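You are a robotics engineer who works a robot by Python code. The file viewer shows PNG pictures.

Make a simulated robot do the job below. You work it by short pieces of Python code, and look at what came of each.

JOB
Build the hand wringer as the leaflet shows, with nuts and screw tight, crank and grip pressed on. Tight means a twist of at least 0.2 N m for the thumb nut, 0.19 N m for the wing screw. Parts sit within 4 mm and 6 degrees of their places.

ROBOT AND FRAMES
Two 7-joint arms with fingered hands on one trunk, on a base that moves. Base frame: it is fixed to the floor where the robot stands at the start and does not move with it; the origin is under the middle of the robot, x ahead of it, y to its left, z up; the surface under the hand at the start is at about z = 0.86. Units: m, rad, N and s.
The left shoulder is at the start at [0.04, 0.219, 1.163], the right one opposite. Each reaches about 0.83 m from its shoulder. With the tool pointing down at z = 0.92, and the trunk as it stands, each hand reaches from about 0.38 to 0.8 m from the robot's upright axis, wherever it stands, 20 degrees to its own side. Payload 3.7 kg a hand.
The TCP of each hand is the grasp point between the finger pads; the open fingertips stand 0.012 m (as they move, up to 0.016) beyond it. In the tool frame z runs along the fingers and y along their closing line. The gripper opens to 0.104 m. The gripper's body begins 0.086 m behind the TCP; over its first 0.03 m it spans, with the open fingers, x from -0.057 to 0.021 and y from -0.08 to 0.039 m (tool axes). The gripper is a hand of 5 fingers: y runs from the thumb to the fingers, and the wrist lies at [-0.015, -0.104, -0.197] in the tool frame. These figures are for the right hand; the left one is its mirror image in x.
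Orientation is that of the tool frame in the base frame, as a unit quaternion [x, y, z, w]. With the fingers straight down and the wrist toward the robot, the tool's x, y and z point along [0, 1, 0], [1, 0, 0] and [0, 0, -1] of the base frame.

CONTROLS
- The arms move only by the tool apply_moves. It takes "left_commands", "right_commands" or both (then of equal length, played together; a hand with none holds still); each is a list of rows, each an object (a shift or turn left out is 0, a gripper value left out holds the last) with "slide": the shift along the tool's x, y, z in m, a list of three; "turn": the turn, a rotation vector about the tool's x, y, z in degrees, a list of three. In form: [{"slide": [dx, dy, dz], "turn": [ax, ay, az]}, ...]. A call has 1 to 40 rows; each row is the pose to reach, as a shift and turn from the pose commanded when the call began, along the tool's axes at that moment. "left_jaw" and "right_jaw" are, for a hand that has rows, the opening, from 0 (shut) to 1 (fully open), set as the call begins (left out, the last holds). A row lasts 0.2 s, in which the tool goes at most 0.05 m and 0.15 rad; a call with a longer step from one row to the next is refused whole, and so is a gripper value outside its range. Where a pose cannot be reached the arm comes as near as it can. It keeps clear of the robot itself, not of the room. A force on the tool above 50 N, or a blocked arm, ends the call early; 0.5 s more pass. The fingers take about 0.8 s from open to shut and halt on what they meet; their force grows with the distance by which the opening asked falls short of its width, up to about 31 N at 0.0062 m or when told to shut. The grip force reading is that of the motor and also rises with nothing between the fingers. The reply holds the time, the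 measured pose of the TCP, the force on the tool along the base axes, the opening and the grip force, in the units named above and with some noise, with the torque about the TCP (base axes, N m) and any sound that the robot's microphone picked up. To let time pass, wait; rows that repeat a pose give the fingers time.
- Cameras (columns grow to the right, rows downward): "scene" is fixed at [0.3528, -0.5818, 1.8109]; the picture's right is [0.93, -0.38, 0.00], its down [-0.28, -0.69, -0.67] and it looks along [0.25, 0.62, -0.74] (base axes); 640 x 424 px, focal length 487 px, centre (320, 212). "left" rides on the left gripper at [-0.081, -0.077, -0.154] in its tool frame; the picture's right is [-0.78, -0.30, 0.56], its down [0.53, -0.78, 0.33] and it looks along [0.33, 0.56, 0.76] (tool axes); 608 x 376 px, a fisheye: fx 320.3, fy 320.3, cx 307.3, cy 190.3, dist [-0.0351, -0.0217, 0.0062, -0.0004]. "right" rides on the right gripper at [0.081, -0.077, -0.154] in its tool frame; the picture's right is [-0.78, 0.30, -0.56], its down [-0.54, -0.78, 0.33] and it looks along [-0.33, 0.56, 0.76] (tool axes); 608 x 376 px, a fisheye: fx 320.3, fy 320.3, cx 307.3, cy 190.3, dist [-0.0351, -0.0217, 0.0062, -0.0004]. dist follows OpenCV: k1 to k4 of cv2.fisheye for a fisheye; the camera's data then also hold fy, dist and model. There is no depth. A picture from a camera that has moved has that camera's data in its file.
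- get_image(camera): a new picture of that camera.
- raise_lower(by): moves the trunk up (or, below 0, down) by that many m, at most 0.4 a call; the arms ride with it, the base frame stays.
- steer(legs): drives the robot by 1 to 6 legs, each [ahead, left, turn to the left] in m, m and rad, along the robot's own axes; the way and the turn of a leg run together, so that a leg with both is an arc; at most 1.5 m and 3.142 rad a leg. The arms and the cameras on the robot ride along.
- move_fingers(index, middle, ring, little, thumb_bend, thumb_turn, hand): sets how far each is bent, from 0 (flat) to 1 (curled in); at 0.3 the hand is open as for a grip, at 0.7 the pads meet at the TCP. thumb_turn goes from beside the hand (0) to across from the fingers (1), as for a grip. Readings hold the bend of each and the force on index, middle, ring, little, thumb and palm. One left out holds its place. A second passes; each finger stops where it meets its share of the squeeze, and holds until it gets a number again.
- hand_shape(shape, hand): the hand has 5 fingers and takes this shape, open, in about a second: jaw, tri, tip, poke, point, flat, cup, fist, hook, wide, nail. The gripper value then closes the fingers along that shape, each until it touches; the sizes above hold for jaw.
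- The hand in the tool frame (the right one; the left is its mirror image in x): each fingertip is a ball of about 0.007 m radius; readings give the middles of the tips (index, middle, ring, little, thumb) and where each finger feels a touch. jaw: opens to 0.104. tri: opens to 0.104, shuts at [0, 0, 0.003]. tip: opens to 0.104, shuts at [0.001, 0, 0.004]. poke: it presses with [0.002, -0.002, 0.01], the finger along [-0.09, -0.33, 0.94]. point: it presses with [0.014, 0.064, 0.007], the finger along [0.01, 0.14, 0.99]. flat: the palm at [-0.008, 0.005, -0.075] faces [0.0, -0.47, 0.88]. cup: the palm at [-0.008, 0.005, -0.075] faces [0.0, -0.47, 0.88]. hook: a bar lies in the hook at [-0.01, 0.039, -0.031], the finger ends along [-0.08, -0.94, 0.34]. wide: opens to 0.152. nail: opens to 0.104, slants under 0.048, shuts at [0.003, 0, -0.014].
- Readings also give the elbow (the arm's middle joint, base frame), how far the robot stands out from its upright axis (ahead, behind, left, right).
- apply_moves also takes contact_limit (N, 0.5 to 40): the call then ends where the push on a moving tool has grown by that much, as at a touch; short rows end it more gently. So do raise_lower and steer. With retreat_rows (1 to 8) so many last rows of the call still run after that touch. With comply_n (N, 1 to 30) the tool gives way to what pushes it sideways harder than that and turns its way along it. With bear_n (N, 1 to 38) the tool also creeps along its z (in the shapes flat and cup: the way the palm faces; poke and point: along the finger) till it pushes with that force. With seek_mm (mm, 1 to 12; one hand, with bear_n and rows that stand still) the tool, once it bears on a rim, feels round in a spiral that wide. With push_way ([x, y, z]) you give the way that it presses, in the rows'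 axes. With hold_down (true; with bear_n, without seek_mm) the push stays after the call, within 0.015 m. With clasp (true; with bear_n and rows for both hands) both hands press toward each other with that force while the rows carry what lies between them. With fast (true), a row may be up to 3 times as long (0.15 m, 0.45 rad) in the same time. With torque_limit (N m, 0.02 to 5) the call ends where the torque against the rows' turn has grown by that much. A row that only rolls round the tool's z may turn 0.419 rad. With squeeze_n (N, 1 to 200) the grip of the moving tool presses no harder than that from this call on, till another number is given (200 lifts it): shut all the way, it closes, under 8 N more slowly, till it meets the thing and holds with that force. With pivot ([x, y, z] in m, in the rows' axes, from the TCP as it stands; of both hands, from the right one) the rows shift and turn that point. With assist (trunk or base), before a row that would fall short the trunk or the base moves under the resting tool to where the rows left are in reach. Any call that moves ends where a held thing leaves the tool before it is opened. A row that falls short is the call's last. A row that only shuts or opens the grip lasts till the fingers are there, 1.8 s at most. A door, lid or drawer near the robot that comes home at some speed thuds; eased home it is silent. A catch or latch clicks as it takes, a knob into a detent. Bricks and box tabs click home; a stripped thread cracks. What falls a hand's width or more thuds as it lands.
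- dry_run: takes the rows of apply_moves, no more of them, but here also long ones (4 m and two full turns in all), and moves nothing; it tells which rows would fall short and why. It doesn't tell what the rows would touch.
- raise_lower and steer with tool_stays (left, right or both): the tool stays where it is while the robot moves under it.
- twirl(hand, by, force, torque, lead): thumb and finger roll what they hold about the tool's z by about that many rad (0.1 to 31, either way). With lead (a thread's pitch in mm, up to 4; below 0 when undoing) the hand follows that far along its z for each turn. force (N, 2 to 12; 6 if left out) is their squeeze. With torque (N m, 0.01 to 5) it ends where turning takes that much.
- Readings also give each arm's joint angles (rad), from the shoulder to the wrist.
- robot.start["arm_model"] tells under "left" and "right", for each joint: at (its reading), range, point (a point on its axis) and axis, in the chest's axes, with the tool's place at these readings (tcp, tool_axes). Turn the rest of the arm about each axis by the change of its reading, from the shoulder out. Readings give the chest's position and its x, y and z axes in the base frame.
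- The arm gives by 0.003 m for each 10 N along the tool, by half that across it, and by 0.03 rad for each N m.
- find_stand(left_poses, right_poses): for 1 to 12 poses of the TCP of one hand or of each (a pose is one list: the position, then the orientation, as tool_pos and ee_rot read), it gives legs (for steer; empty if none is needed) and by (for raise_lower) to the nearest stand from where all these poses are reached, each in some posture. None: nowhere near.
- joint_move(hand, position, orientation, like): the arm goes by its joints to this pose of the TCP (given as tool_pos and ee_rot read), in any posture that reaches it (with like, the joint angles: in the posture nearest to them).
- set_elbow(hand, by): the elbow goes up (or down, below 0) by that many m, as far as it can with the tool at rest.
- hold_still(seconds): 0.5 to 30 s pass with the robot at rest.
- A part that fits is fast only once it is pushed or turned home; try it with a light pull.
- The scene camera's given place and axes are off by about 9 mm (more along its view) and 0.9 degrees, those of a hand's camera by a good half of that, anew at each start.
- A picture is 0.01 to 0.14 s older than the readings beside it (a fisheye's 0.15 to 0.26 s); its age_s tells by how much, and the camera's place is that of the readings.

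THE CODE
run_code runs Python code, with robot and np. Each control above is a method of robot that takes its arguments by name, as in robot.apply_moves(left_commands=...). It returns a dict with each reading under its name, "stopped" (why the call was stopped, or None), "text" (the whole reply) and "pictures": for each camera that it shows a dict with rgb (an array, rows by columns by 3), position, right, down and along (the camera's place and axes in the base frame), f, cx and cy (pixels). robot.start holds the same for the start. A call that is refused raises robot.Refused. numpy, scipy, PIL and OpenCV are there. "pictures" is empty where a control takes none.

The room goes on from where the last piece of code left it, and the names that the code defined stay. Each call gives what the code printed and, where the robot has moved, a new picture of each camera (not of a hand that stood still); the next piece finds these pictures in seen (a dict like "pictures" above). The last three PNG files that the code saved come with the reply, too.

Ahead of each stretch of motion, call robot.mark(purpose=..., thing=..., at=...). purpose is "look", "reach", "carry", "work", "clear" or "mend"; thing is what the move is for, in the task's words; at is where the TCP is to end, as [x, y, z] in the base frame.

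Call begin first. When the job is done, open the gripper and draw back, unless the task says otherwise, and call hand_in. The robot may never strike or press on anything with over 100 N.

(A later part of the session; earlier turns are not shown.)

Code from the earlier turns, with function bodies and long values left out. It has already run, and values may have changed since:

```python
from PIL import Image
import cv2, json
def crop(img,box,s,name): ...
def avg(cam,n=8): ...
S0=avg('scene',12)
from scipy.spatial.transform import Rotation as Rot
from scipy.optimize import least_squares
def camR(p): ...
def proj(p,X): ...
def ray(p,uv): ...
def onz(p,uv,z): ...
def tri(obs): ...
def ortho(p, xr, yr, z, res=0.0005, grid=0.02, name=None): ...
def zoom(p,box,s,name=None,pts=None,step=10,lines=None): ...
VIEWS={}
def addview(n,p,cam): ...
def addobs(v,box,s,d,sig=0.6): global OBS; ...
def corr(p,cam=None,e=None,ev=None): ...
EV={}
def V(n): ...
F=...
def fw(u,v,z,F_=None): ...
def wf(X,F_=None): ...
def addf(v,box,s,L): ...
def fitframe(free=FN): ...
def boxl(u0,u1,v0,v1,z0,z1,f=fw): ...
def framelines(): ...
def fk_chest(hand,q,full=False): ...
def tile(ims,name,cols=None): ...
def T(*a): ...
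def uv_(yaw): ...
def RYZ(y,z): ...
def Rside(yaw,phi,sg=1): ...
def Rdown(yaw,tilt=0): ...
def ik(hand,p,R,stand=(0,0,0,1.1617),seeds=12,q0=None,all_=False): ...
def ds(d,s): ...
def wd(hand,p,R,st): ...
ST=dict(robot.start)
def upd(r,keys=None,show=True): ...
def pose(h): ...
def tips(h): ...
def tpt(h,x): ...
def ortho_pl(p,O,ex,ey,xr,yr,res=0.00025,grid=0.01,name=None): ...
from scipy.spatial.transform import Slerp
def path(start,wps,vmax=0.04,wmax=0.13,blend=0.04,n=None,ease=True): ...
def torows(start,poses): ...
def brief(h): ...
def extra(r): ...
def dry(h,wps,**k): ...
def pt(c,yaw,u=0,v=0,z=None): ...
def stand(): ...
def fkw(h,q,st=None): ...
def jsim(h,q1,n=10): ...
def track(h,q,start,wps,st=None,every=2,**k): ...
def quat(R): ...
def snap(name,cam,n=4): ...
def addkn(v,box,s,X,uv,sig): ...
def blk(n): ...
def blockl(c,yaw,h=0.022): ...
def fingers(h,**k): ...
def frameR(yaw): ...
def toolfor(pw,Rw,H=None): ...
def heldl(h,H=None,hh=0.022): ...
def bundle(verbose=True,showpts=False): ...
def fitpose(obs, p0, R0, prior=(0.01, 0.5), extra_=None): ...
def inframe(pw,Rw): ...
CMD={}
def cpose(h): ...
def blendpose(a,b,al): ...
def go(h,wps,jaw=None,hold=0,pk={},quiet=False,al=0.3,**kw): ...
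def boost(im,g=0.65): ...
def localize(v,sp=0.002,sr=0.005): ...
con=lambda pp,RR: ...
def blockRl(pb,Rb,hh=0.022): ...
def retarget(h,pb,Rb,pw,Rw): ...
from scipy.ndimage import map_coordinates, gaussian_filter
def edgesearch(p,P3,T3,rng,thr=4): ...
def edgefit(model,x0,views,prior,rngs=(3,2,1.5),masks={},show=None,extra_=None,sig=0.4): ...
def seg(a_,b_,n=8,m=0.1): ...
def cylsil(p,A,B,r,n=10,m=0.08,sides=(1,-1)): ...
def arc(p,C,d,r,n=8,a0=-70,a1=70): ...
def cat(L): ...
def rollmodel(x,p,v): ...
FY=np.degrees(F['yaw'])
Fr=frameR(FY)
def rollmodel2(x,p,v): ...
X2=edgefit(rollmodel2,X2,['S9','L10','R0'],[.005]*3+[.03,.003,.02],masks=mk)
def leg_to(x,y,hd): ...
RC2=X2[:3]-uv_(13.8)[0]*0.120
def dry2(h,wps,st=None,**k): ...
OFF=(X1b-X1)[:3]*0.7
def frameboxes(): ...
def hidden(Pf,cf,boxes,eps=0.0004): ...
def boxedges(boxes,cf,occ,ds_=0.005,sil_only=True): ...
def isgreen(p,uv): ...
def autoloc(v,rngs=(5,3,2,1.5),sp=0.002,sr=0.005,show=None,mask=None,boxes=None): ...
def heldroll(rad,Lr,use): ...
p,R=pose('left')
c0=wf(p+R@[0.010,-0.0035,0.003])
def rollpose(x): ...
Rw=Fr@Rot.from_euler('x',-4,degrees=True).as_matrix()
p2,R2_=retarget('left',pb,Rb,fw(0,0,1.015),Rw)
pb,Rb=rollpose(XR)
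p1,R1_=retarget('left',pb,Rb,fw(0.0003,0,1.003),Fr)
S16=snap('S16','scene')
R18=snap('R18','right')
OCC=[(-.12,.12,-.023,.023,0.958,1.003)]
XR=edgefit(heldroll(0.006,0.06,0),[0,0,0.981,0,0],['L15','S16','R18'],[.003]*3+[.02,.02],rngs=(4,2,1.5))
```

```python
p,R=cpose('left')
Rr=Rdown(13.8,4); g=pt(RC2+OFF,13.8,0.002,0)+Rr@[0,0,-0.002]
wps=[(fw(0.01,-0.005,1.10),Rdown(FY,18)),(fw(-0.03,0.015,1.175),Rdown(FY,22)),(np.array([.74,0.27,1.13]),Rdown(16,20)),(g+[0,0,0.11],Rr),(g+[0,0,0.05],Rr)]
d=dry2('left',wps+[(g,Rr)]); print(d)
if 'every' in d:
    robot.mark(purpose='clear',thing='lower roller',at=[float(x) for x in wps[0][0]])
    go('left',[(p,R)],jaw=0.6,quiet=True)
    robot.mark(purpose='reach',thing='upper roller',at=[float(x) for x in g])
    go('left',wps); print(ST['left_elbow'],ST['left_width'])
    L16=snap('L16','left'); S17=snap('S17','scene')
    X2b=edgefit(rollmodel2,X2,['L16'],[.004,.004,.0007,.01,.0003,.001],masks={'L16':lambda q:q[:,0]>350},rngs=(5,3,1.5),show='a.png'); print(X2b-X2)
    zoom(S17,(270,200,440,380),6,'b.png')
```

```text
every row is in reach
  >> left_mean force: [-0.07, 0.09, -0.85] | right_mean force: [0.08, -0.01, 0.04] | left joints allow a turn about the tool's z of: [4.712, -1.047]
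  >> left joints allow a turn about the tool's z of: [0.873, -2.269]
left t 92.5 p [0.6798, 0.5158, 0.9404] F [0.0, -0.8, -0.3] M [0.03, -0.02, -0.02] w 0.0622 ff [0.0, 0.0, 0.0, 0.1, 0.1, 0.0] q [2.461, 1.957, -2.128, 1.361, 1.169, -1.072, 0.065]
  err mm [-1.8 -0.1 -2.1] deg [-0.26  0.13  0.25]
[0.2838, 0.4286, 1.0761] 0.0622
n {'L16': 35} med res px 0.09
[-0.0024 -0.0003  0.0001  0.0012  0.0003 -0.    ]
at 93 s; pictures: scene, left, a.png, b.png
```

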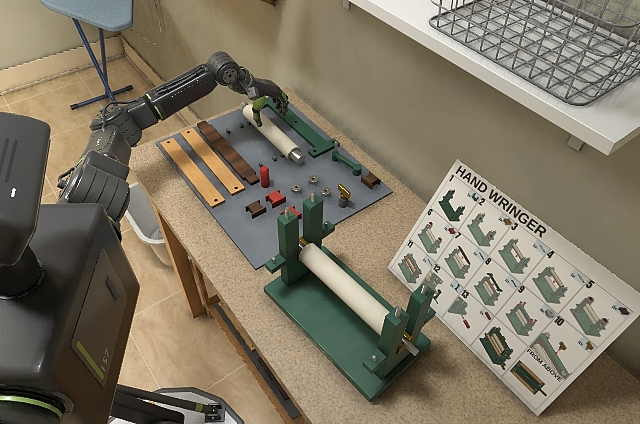

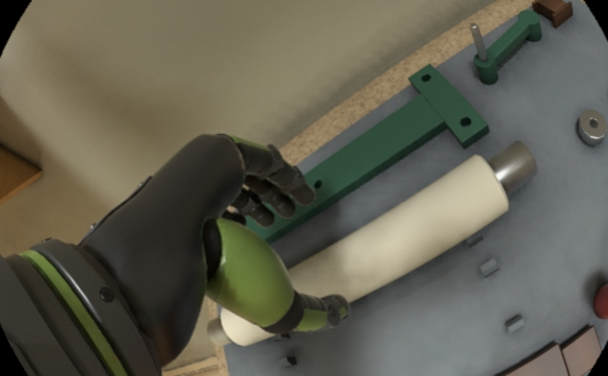

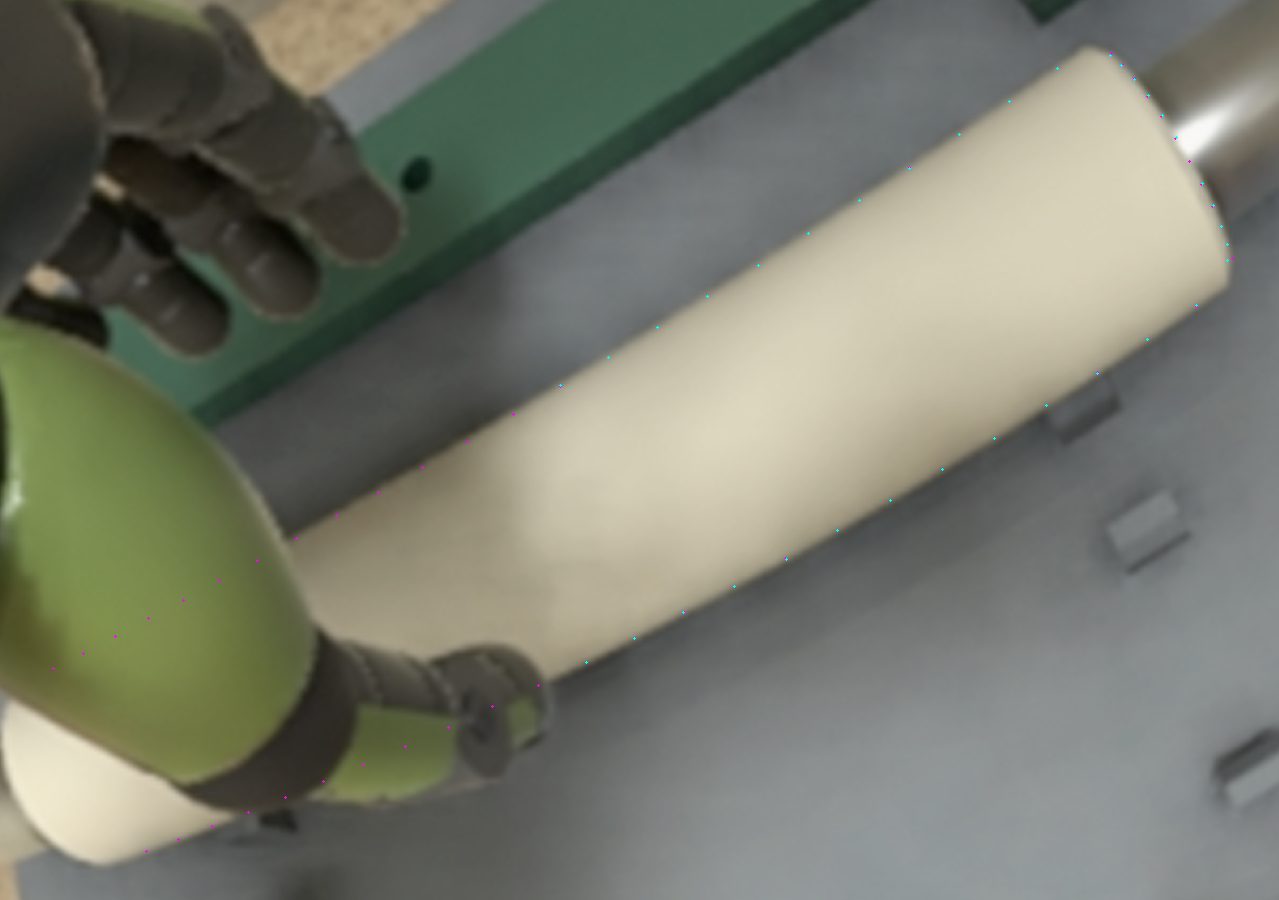

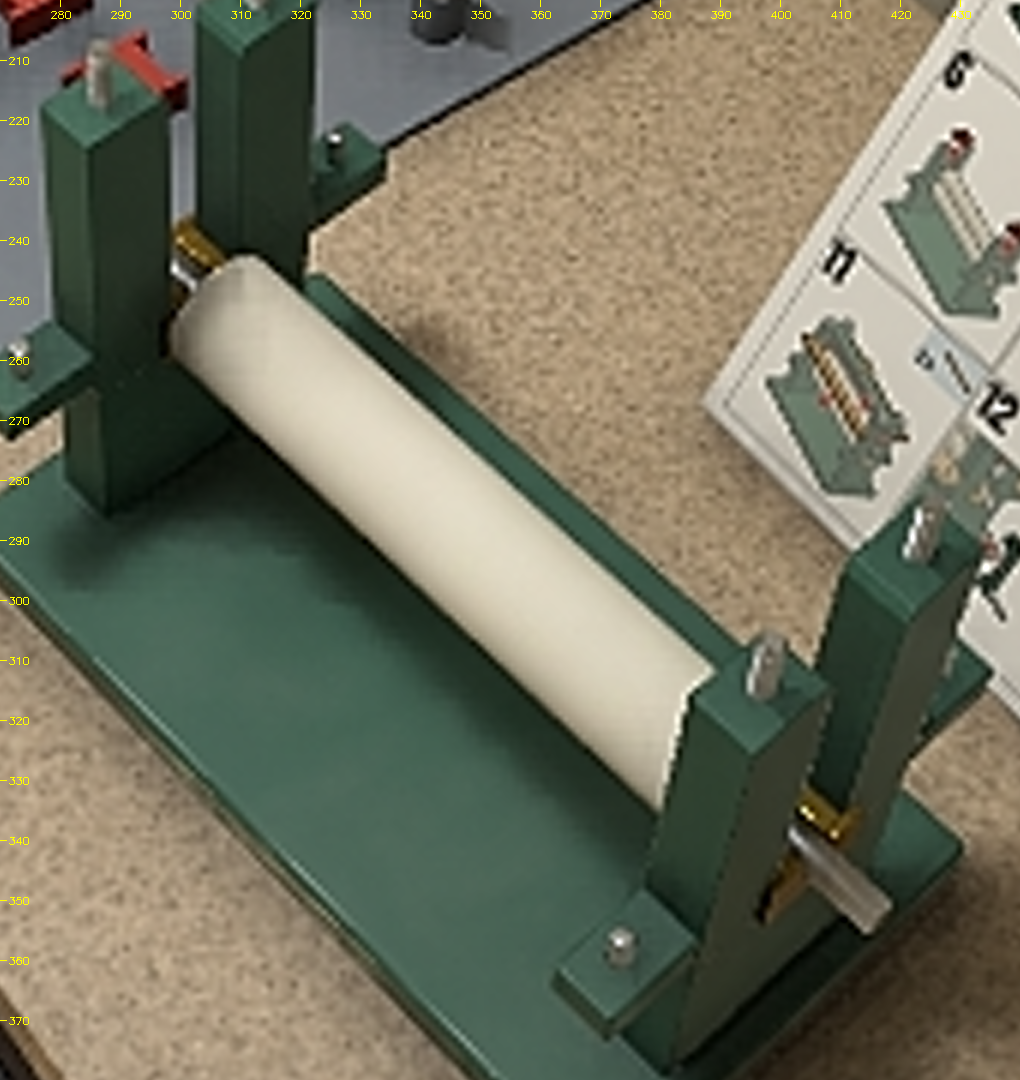

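```python
MOUNT={}
for h_ in['left','right']:
    vs=[v for v in VIEWS.values() if v['cam']==h_ and 'tool' in v]
    ps=[v['tool'][h_][1].T@(v['position']-v['tool'][h_][0]) for v in vs]; Rs=Rot.from_matrix([v['tool'][h_][1].T@camR(v) for v in vs])
    MOUNT[h_]=(np.mean(ps,0),Rs.mean().as_matrix()); print(h_,len(vs),MOUNT[h_][0]*1000,np.std(ps,0)*1000)
def toolv(v):
    h_=VIEWS[v]['cam']; q=corr(VIEWS[v],e=np.zeros(6),ev=EV.get(v)); R=camR(q)@MOUNT[h_][1].T
    return q['position']-R@MOUNT[h_][0],R
def sync(v):
    CMD[VIEWS[v]['cam']]=toolv(v)
sync('L16')
c=X2b[:3]-uv_(13.8)[0]*0.120; c[2]=0.8905
g=pt(c,13.8,0.001,0.0005)+Rr@[0,0,-0.002]
go('left',[(g,Rr)],pk=dict(vmax=0.02),al=0)
go('left',[(g,Rr)],jaw=0.0,hold=2)
print(ST['left_gripper_force'])
p,R=cpose('left')
wps=[(p+[0,0,0.09],Rdown(13.8,8)),(np.array([.75,0.27,1.14]),Rdown(16,20)),(fw(-0.05,0.025,1.17),Rdown(FY,20)),(fw(0.002,0.0,1.155),Rdown(FY,18))]
d=dry2('left',wps+[(fw(0.0,0,1.025),Rdown(FY,15))]); print(d)
if 'every' in d and ST['left_gripper_force']>20:
    robot.mark(purpose='carry',thing='upper roller',at=[float(x) for x in fw(0.0,0,1.025)])
    go('left',wps,pk=dict(vmax=0.036)); print(ST['left_elbow'])
    L17=snap('L17','left'); S18=snap('S18','scene'); R19=snap('R19','right')
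    EV['R19']=EV['R17'].copy(); EV['S18']=EV['S14'].copy()
    autoloc('L17')
    p,R=toolv('L17'); c0=wf(p+R@[0.001,-0.001,0.003]); print(c0)
    XR=edgefit(heldroll(0.015,0.03,0),[*c0,0.0,0],['L17','S18','R19'],[.005]*3+[.05,.05],rngs=(7,4,2,1.5),show='b.png'); print(XR[:3]*1000,np.degrees(XR[3:]))
```

```text
left 15 [ -80.292   -76.7997 -154.1132] [0.9047 1.1009 0.7261]
right 17 [  81.7478  -77.5182 -153.5582] [0.7296 0.5022 1.0593]
  >> left joints allow a turn about the tool's z of: [0.698, -2.269]
left t 93.8 p [0.6781, 0.5139, 0.8916] F [0.2, 0.3, 0.2] M [0.01, 0.01, -0.02] w 0.0622 ff [0.0, 0.1, 0.0, 0.0, 0.0, 0.0] q [2.484, 1.995, -2.253, 1.33, 1.18, -0.948, 0.042]
  err mm [-0.6 -0.6 -0.9] deg [-0.15  0.07 -0.32]
  >> left_mean force: [-0.01, -0.11, 0.0] | left_touch: [[-0.007, 0.0204, 0.0024], [0.011, 0.0196, 0.0046], [0.0285, 0.0215, 0.0008], [0.0428, 0.0183, -0.0113], [-0.0004, -0.0237, 0.0018]] | right_mean force: [0.08, -0.07, 0.0] | left joints allow a turn about the tool's z of: [0.698, -2.269]
left t 95.6 p [0.6778, 0.5134, 0.8914] F [0.1, -0.6, -0.4] M [0.0, 0.0, -0.17] w 0.0328 ff [15.2, 8.9, 4.9, 1.8, 31.2, 0.0] q [2.484, 1.995, -2.253, 1.332, 1.182, -0.948, 0.037]
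  err mm [-0.9 -1.1 -1.1] deg [-0.24  0.14 -0.48]
30.9
every row is in reach
  >> left_touch: [[-0.0067, 0.0208, 0.0035], [0.0109, 0.0202, 0.0034], [0.0268, 0.0204, 0.0016], [0.0421, 0.0149, -0.0109], [-0.0004, -0.0243, 0.0031]] | left joints allow a turn about the tool's z of: [4.363, -1.571]
left t 100.9 p [0.6268, -0.1096, 1.1525] F [0.4, -0.6, -7.9] M [-0.01, 0.0, -0.03] w 0.0305 ff [15.4, 8.8, 3.9, 1.2, 31.9, 0.1] q [2.321, 0.384, -1.937, 1.901, 1.351, -1.775, 2.011]
  err mm [ 0.9 -3.1 -2.5] deg [ 0.16 -0.29  0.07]
[0.4791, 0.1448, 1.3632]
L17 n 90 EV mm [0.2 0.  0.3] deg [-0.15  0.37 -0.02] med px 0.27
[ 0.0025 -0.0008  1.1497]
n {'L17': 32, 'S18': 29, 'R19': 33} med res px 0.38
[   1.3552   -1.2363 1152.0389] [ 0.6116 -0.5208]
at 101 s; pictures: scene, left, b.png
```

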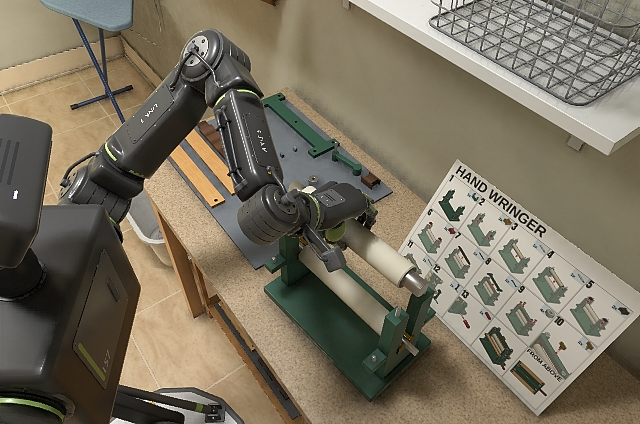

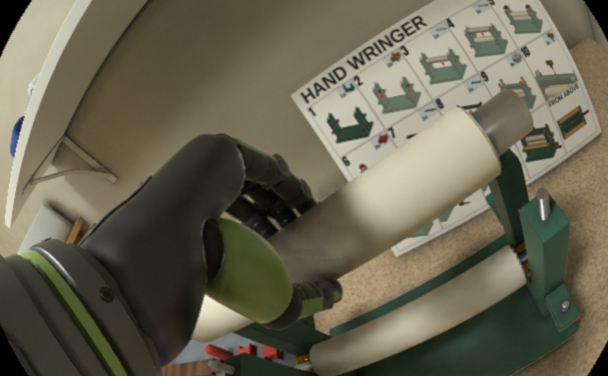

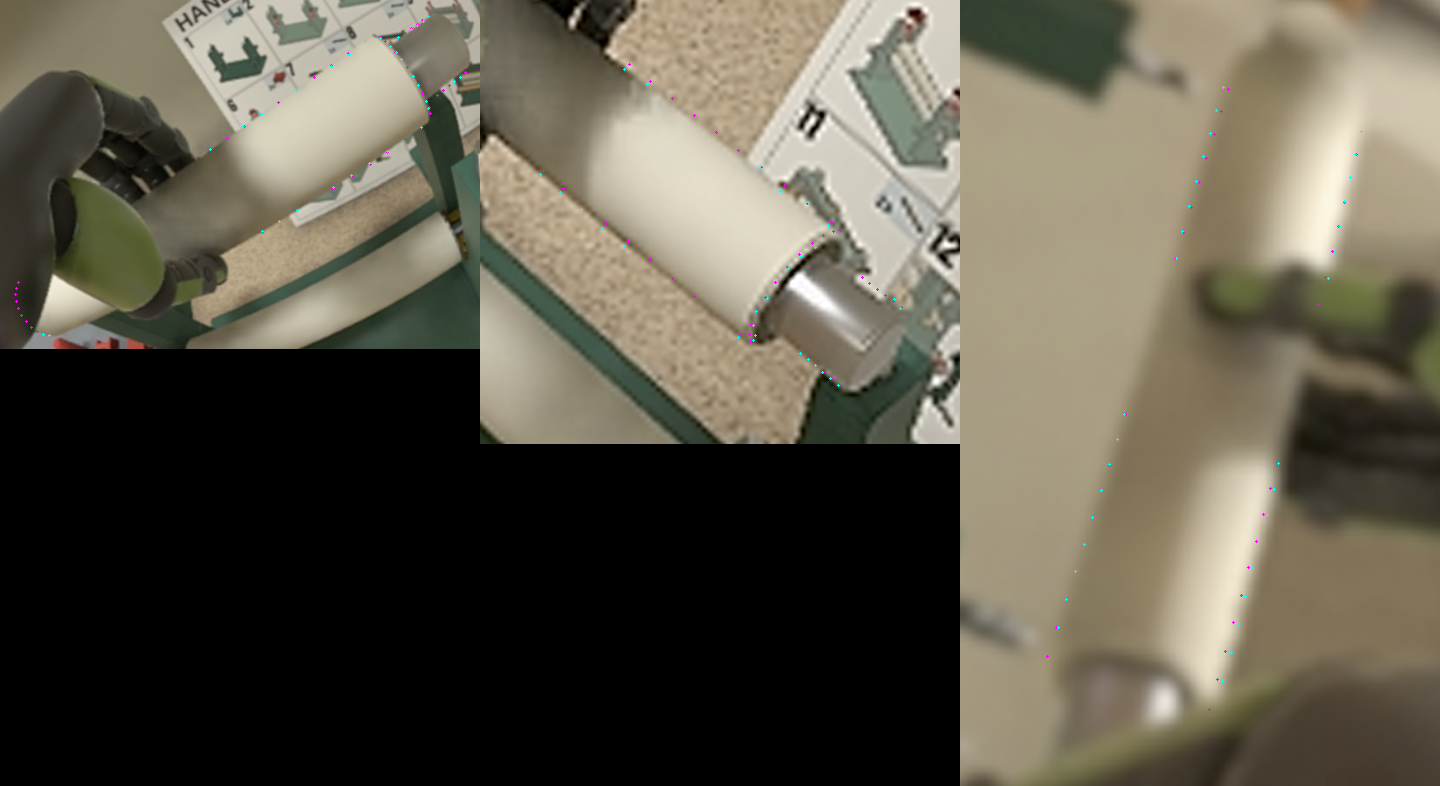

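```python
sync('L17'); pb,Rb=rollpose(XR)
p1,R1_=retarget('left',pb,Rb,fw(0.0005,0,1.118),Fr)
go('left',[(p1,R1_)],pk=dict(vmax=0.015),al=0,quiet=True)
r=go('left',[(p1-[0,0,0.098],R1_)],pk=dict(vmax=0.005),contact_limit=8)
print('roller z by hand',1.118+ST['left_tool_pos'][2]-p1[2])
S19=snap('S19','scene'); R20=snap('R20','right')
tile([boost(zoom(S19,(365,285,445,375),9)),boost(zoom(R20,(245,0,385,140),5.5))],'a.png')
```

```text
>> left_touch: [[-0.007, 0.021, 0.0035], [0.0109, 0.0197, 0.0039], [0.0268, 0.0197, 0.0005], [0.0424, 0.0163, -0.0094], [0.0004, -0.0241, 0.003]] | left joints allow a turn about the tool's z of: [4.538, -1.571]
STOPPED: stopped in row 22 (left hand): the force on the tool changed by as much as was asked; the commanded pose now lies on the row's line, as far along as the tool got
  >> left_touch: [[-0.0056, 0.0209, 0.0031], [0.0102, 0.0204, 0.0036], [0.0274, 0.02, 0.0011], [0.0424, 0.0169, -0.0096], [-0.0002, -0.0242, 0.0033]] | left joints allow a turn about the tool's z of: [4.712, -1.047] | stopped in row 22 (left hand): the force on the tool changed by as much as was asked; the commanded pose now lies on the row's line, as far along as the tool got
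left t 108.0 p [0.6259, -0.1047, 1.0236] F [2.2, -0.7, -5.5] M [0.14, 0.02, -0.18] w 0.0314 ff [16.4, 9.4, 3.7, 1.8, 31.0, 0.0] q [2.105, 0.349, -2.093, 2.028, 1.152, -1.7, 2.276]
  err mm [-0.7  2.3  2.8] deg [ 0.19 -0.05 -0.05]
roller z by hand 1.0228484563125644
at 108 s; pictures: scene, left, a.png
```

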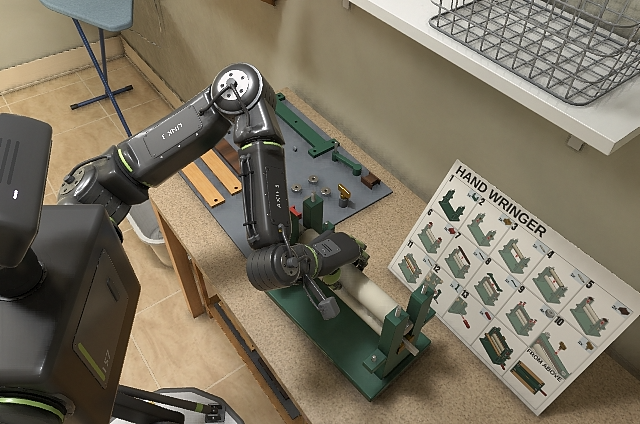

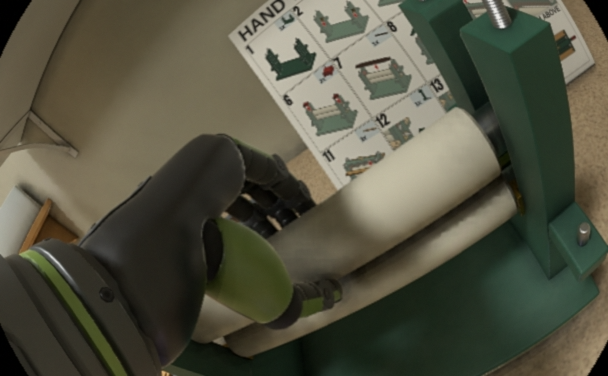

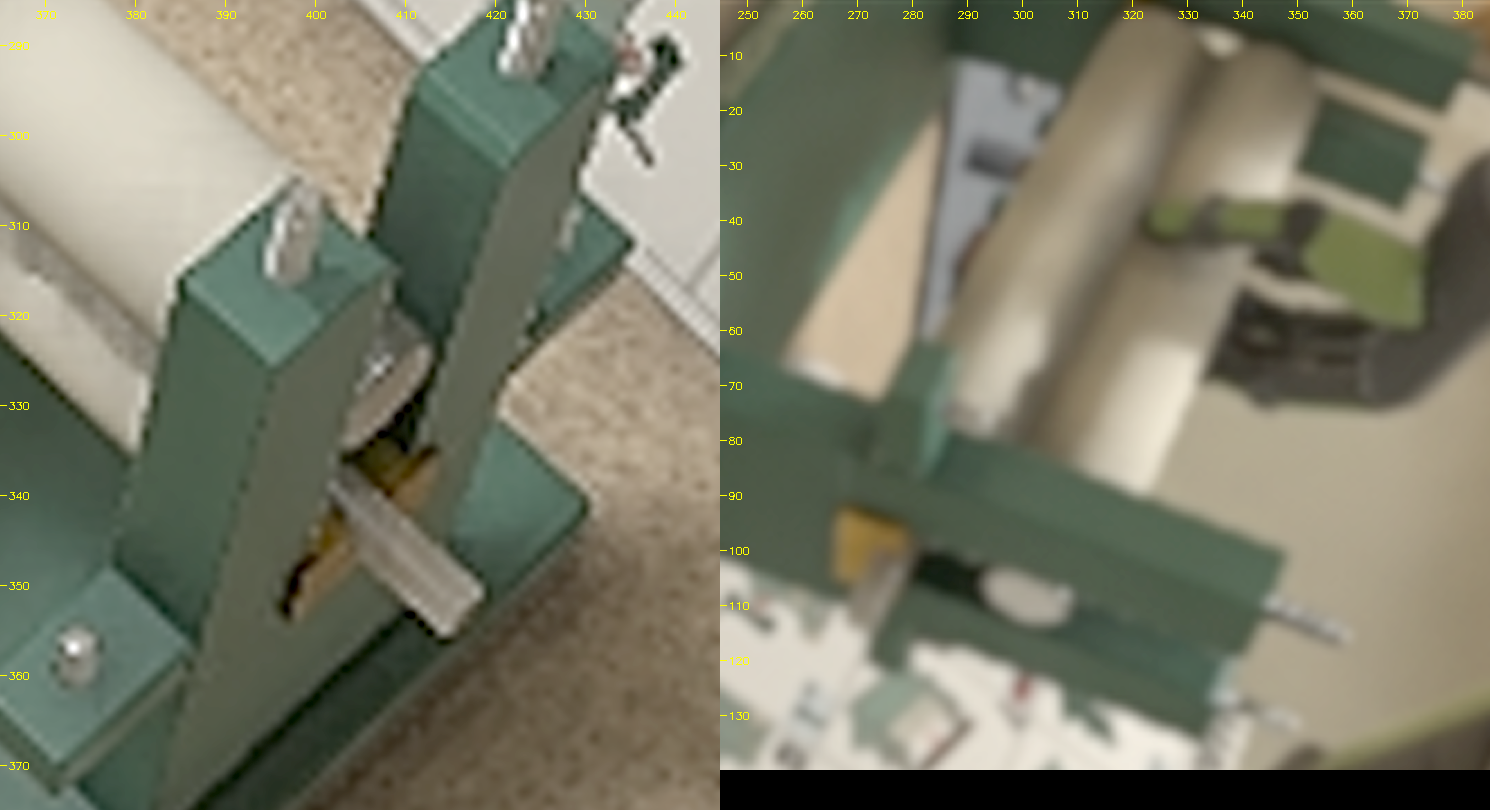

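```python
L18=snap('L18','left'); OCC=[(-.12,.12,-.023,.023,0.956,1.046)]
autoloc('L18',show='a.png'); EV['S19']=EV['S14'].copy(); EV['R20']=EV['R17'].copy()
XR=edgefit(heldroll(0.015,0.03,0),[0,0,1.023,0,0],['L18','S19','R20'],[.003]*3+[.02,.02],rngs=(4,2,1.5)); print(XR[:3]*1000,np.degrees(XR[3:]))
def circ(c,ax,r,n=24):
    ax=np.array(ax,float); e1=np.cross(ax,[0.3,0.2,1]); e1/=np.linalg.norm(e1); e2=np.cross(ax,e1); P_=[np.array(c)+r*(np.cos(t)*e1+np.sin(t)*e2) for t in np.linspace(0,2*np.pi,n+1)]
    return list(zip(P_[:-1],P_[1:]))
LL=circ(fw(.152,0,1.023),Fr[:,0],.015)+circ(fw(.120,0,1.023),Fr[:,0],.0224)+circ(fw(.120,0,.9785),Fr[:,0],.0224)+circ(fw(-.120,0,1.023),Fr[:,0],.0224)+circ(fw(-.120,0,.9785),Fr[:,0],.0224)+circ(fw(.18,0,.9785),Fr[:,0],.006)
tile([boost(zoom(V('L18'),(420,80,560,240),6,lines=LL)),boost(zoom(V('S19'),(385,305,430,365),14,lines=LL))],'b.png')
print(wf(toolv('L18')[0]))
```

```text
L18 n 46 EV mm [ 0.1  0.6 -1.4] deg [-0.    0.26 -0.39] med px 0.15
n {'L18': 29, 'S19': 21, 'R20': 14} med res px 0.25
[  -1.3869    1.1797 1022.9256] [-0.4342  0.205 ]
[0.0009 0.0019 1.0237]
at 108 s; pictures: a.png, b.png
```

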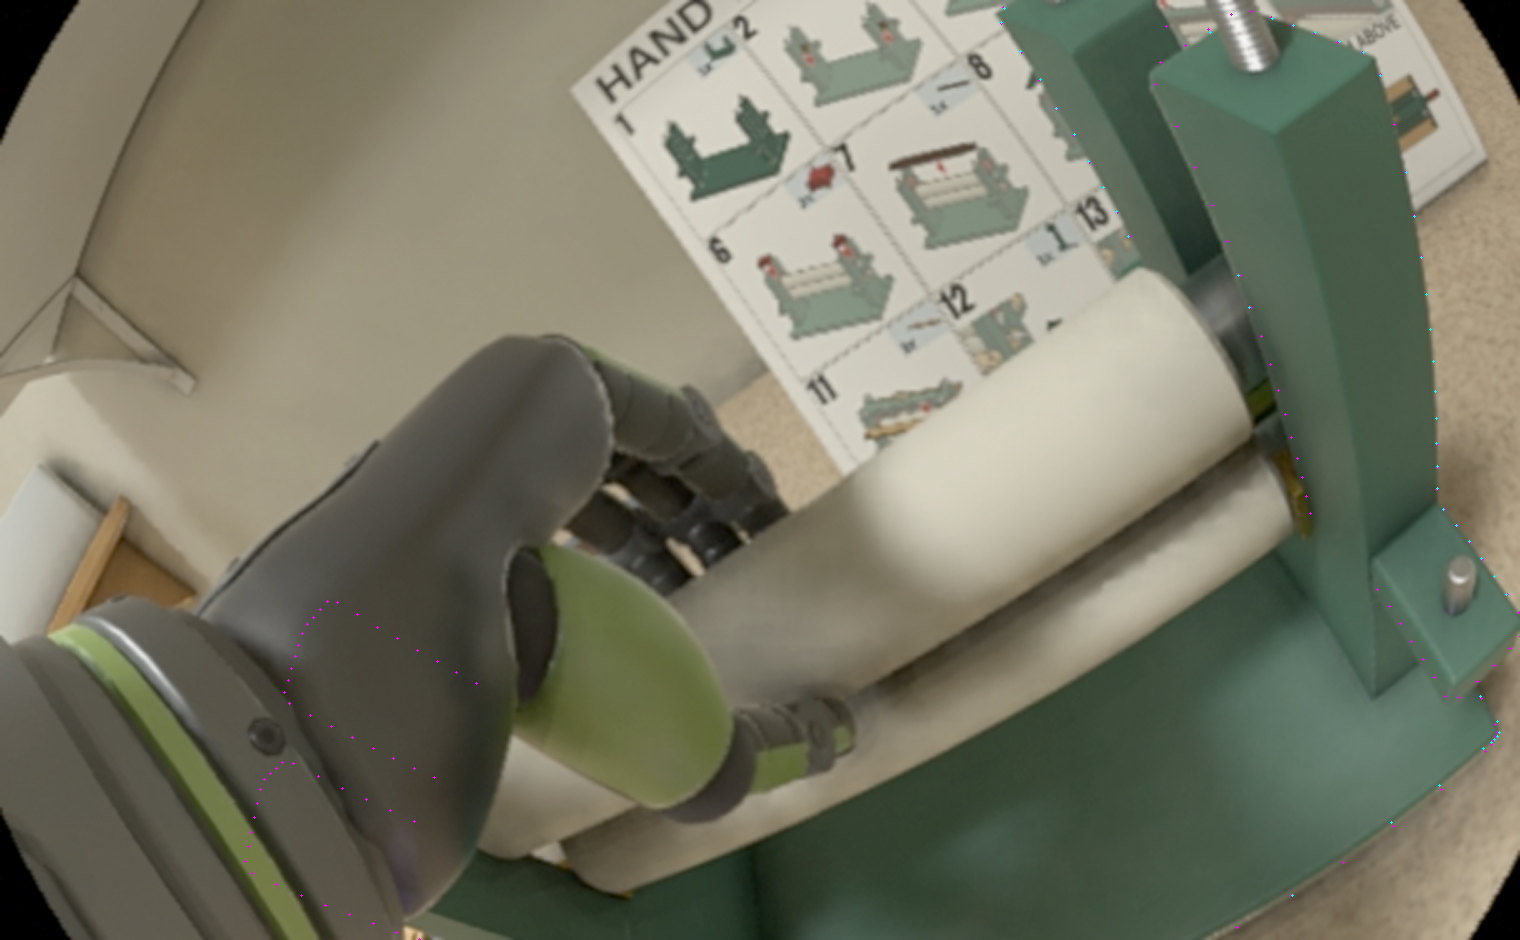

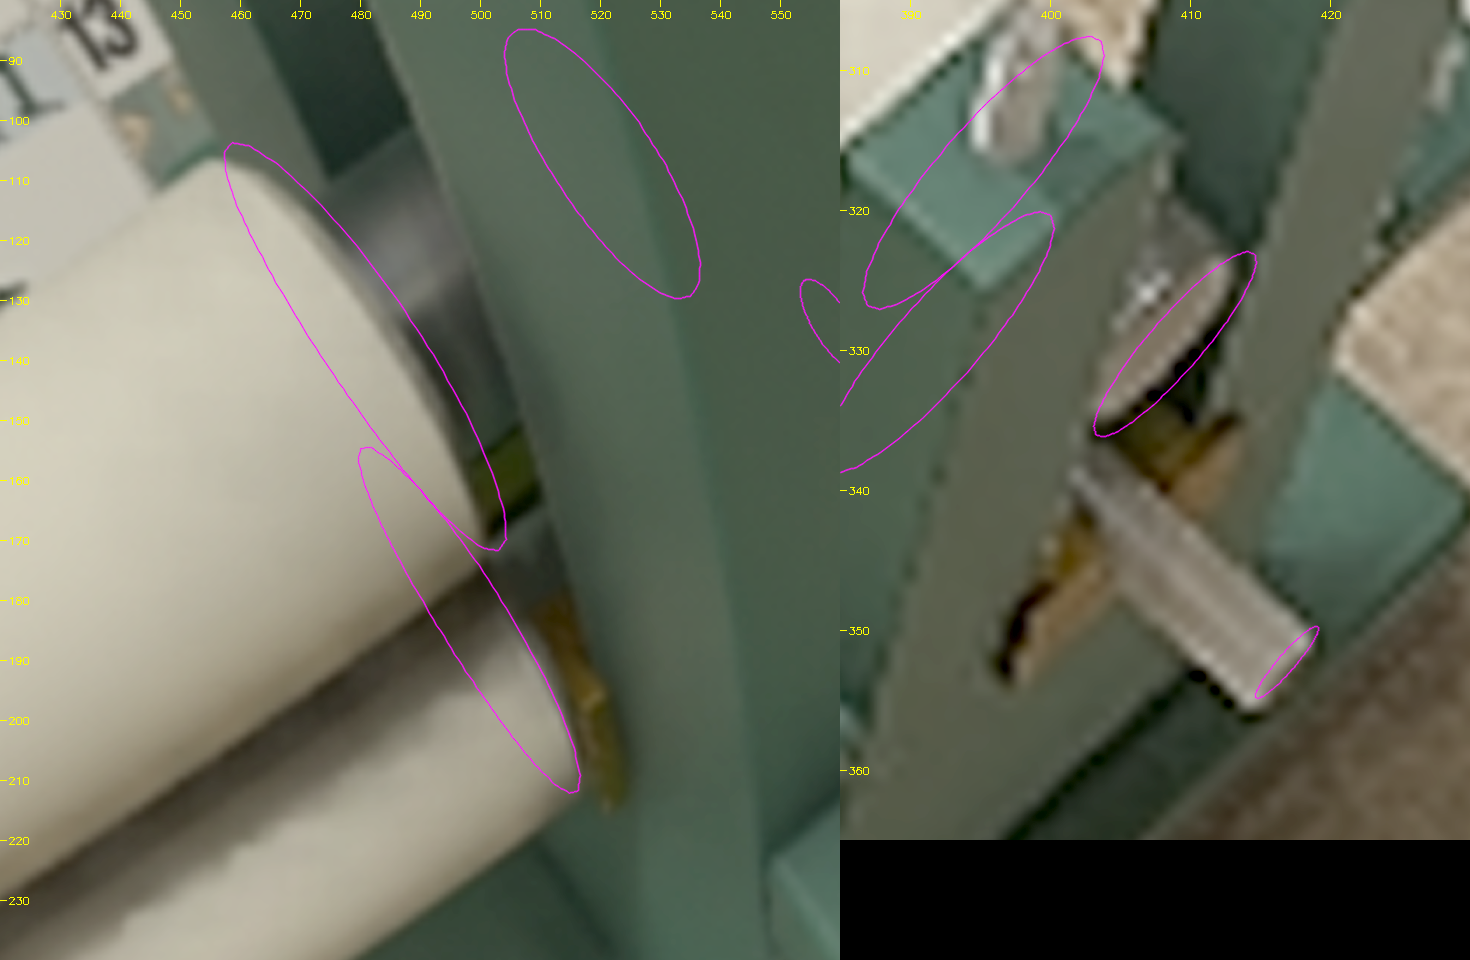

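```python
def hboxes(hh,a=0.0168,b=0.0217,fl=0.004,bb=0.015): return [(-a,-a+fl,-b,b,-hh,0),(a-fl,a,-b,b,-hh,0),(-a+fl,a-fl,-bb,bb,-hh,0)]
def boxmodel(boxes_fn,pose_fn,x0,occ=[],ds_=0.004):
    cache={}
    def m(x,p,v):
        c,Rw=pose_fn(x)
        if v not in cache:
            c0,R0_=pose_fn(np.array(x0)); B=boxes_fn(np.array(x0)); Pf,Tf=boxedges(B,(p['position']-c0)@R0_,occ,ds_)
            cache[v]=(Pf,Tf,B)
        Pf,Tf,B=cache[v]; B1_=boxes_fn(x); k=(B1_[0][4])/(B[0][4])
        return c+(Pf*[1,1,k])@Rw.T,Tf@Rw.T
    return m
def fitblock(c,yaw,hh,views,show=None,pr=(.004,.004,.003,.05,.003),rngs=(3,2,1.5),zb=0.8675,masks={}):
    x0=[*c,np.radians(yaw),hh]
    x=edgefit(boxmodel(lambda x:hboxes(x[4]),lambda x:(x[:3],frameR(np.degrees(x[3]))),x0),x0,views,pr,rngs=rngs,show=show,extra_=lambda y:(y[2]-y[4]-zb)/0.0015,masks=masks)
    print(np.round(x[:3]*1000,1),'yaw',round(np.degrees(x[3]),1),'h',round(x[4]*1000,1)); return x
S9v=V('S9')
guess=lambda uv,z:onz(S9v,uv,z)
BR1=fitblock(onz(V('L0'),(438.5,152.5),0.882),13.7,0.015,['S17','L0','R0'],'a.png')
RD1=fitblock(onz(V('L0'),(411.5,130.5),0.884),13.7,0.017,['S17','L0','R0'],'b.png')
RD2=fitblock(onz(V('L0'),(440,101),0.884),13.7,0.017,['L0','R0'])
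BR2=fitblock(onz(V('L0'),(361,42.5),0.882),-76,0.015,['S17','L10','R0'],'c.png')
```

```text
n {'S17': 50, 'L0': 52, 'R0': 54} med res px 0.16
[546.6 253.3 884.3] yaw 14.0 h 15.4
n {'S17': 55, 'L0': 56, 'R0': 54} med res px 0.17
[605.  267.7 886.3] yaw 13.8 h 17.6
n {'L0': 50, 'R0': 50} med res px 0.17
[621.4 199.7 886.9] yaw 13.2 h 17.5
n {'S17': 49, 'L10': 50, 'R0': 48} med res px 0.2
[862.4 237.2 885.6] yaw -73.0 h 16.5
at 108 s; pictures: a.png, b.png, c.png
```

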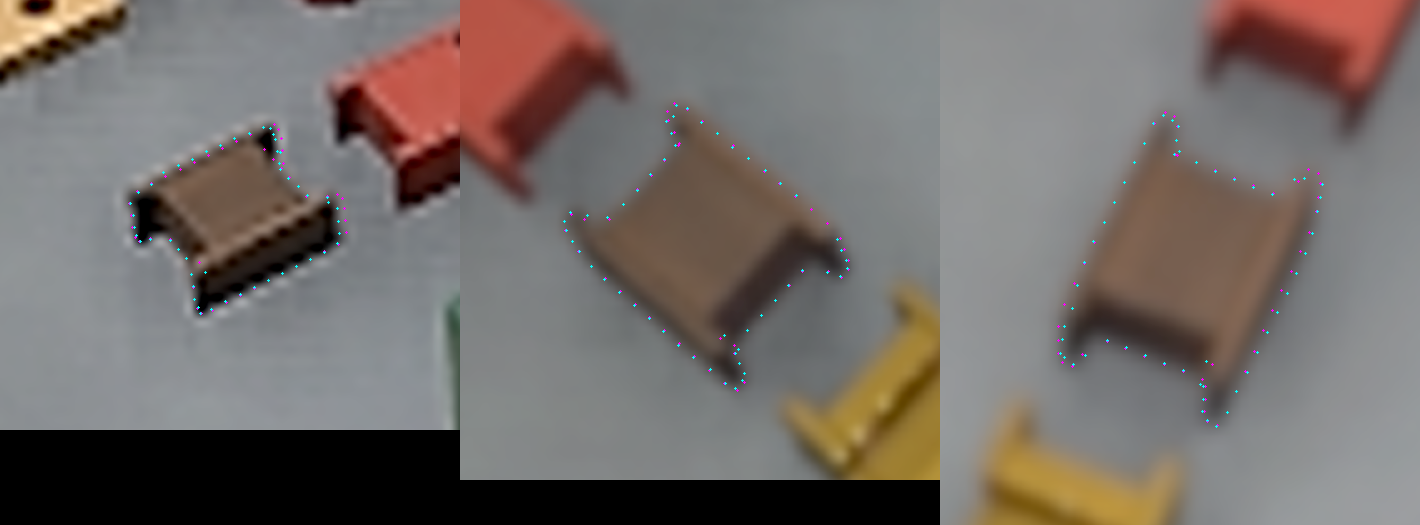

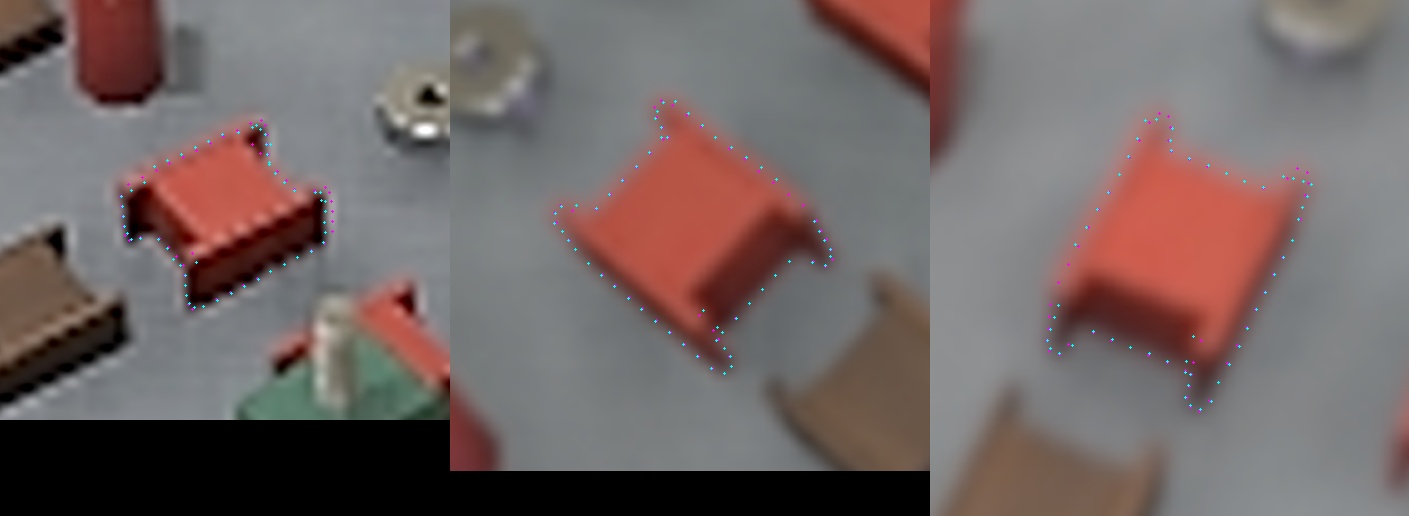

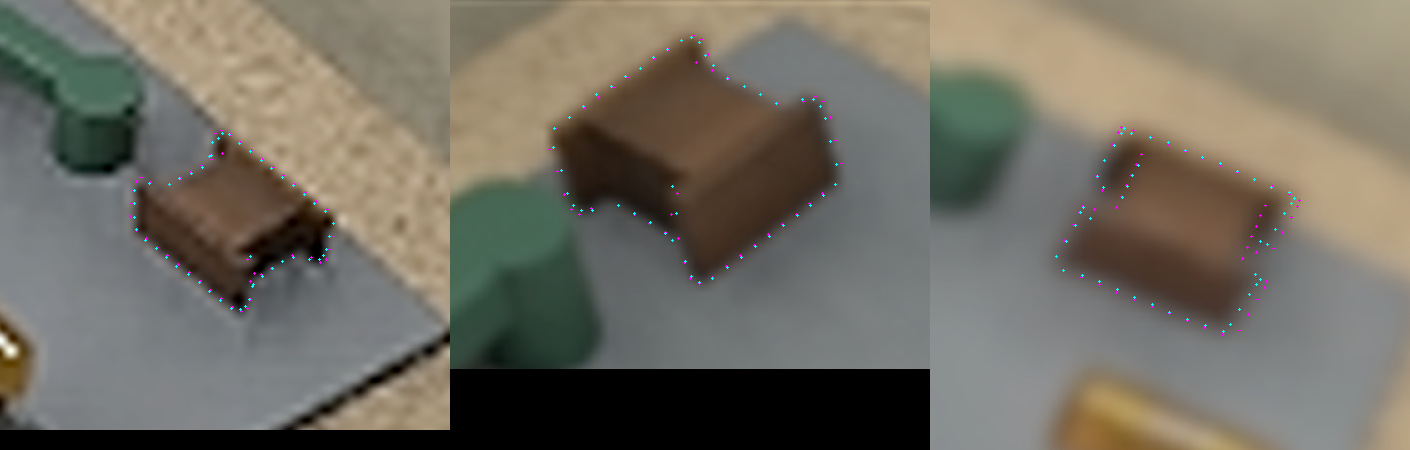

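```python
p,R=cpose('left'); p1=p+Fr@[0.0016,-0.0005,-0.0008]
Rb1=Rside(14.0,90,1); COT=np.array([0.002,0,0.004])
g=np.array([BR1[0],BR1[1],0.8785])-Rb1@COT
Rm=Slerp([0,1],Rot.from_matrix([Rdown(FY,15),Rb1]))(0.45).as_matrix()
wps=[(fw(0.0,-0.005,1.11),Rdown(FY,15)),(fw(-0.07,0.01,1.185),Rm),(np.array([.60,0.20,1.12]),Rb1),(g+[0,0,0.11],Rb1),(g+[0,0,0.045],Rb1)]
d=dry2('left',wps+[(g,Rb1)]); print(d)
if 'every' in d:
    go('left',[(p1,R)],quiet=True,hold=1)
    robot.mark(purpose='clear',thing='upper roller',at=[float(x) for x in wps[0][0]])
    go('left',[(p1,R)],jaw=0.56,quiet=True)
    robot.mark(purpose='reach',thing='brown block',at=[float(x) for x in g])
    go('left',wps); print(ST['left_elbow'],ST['left_width'])
    L19=snap('L19','left'); S20=snap('S20','scene')
    x=fitblock(BR1[:3],14,0.016,['L19'],'a.png',pr=(.004,.004,.0005,.05,.0005),rngs=(6,3,1.5),zb=0.8682)
    zoom(V('S20'),(270,200,440,380),6,'b.png',lines=LL)
```

```text
every row is in reach
  >> left_touch: [[-0.0061, 0.0206, 0.0031], [0.0118, 0.0205, 0.0045], [0.0276, 0.0204, 0.0013], [0.0435, 0.017, -0.0101], [0.001, -0.0239, 0.0028]] | left joints allow a turn about the tool's z of: [4.712, -1.047]
  >> left joints allow a turn about the tool's z of: [4.712, -1.047]
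  >> left joints allow a turn about the tool's z of: [2.443, -3.316]
left t 115.4 p [0.5453, 0.2559, 0.9262] F [1.0, -0.9, -0.1] M [0.01, 0.02, 0.01] w 0.0589 ff [0.0, 0.1, 0.0, 0.0, 0.0, 0.1] q [2.204, 2.002, -2.094, 1.916, 1.906, -1.358, -1.026]
  err mm [ 0.6  3.  -1.3] deg [-0.43 -0.28 -0.11]
[0.2513, 0.4348, 1.0871] 0.0589
n {'L19': 54} med res px 0.24
[547.3 252.5 884.2] yaw 13.5 h 17.3
at 115 s; pictures: scene, left, a.png, b.png
```

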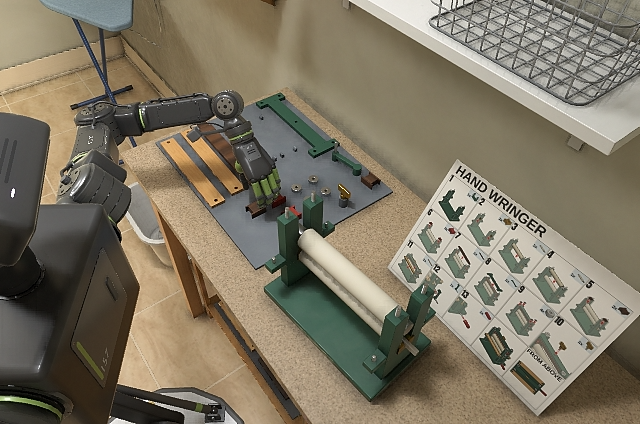

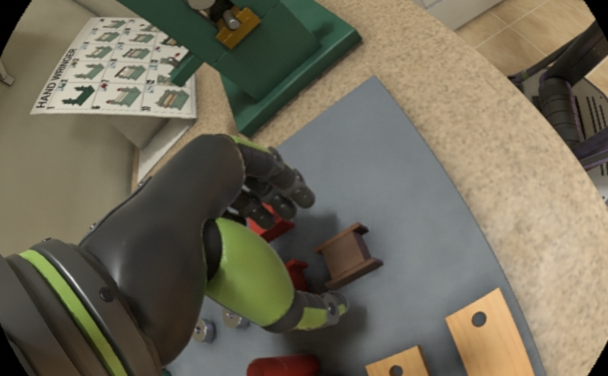

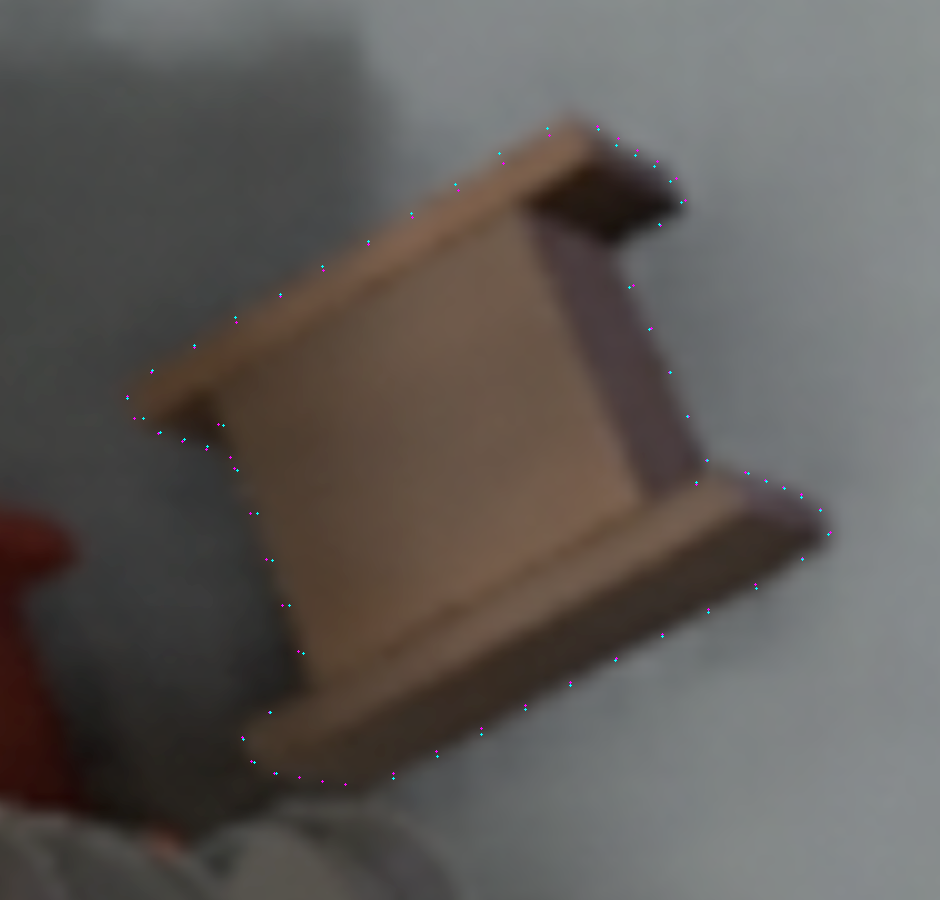

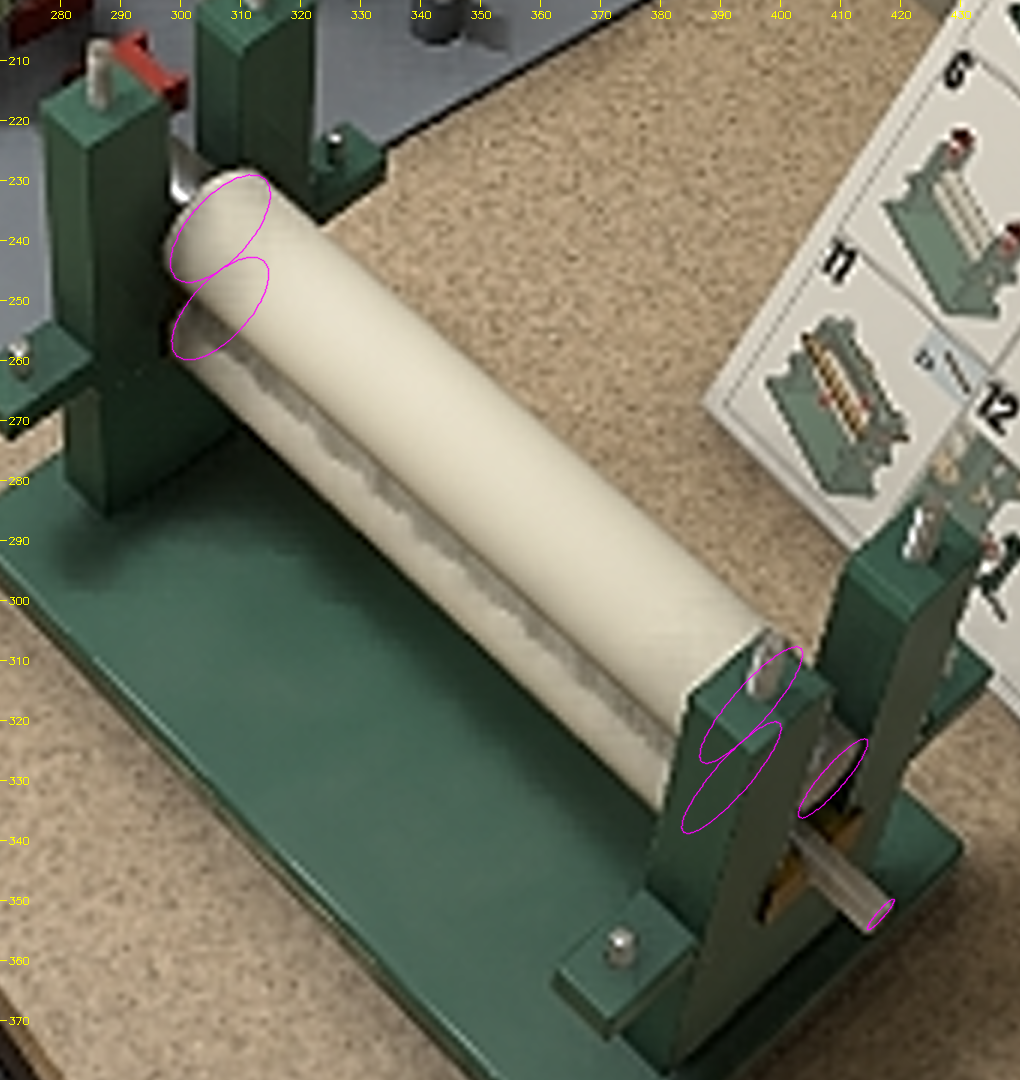

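```python
tile([boost(zoom(V('L19'),(305,212,395,298),7)),boost(zoom(V('L10'),(490,0,545,42),10)),boost(zoom(V('L16'),(525,0,585,35),9)),boost(zoom(V('S17'),(355,165,385,195),16)),boost(zoom(V('S17'),(240,195,290,220),14)),boost(zoom(V('L4'),(330,255,400,310),8))],'a.png',cols=3)
tile([zoom(S0,(595,292,640,330),16),zoom(S0,(425,200,470,240),16)],'b.png')
zoom(V('R9'),(170,230,280,376),8,'c.png')
```

```text
at 115 s; pictures: a.png, b.png, c.png
```

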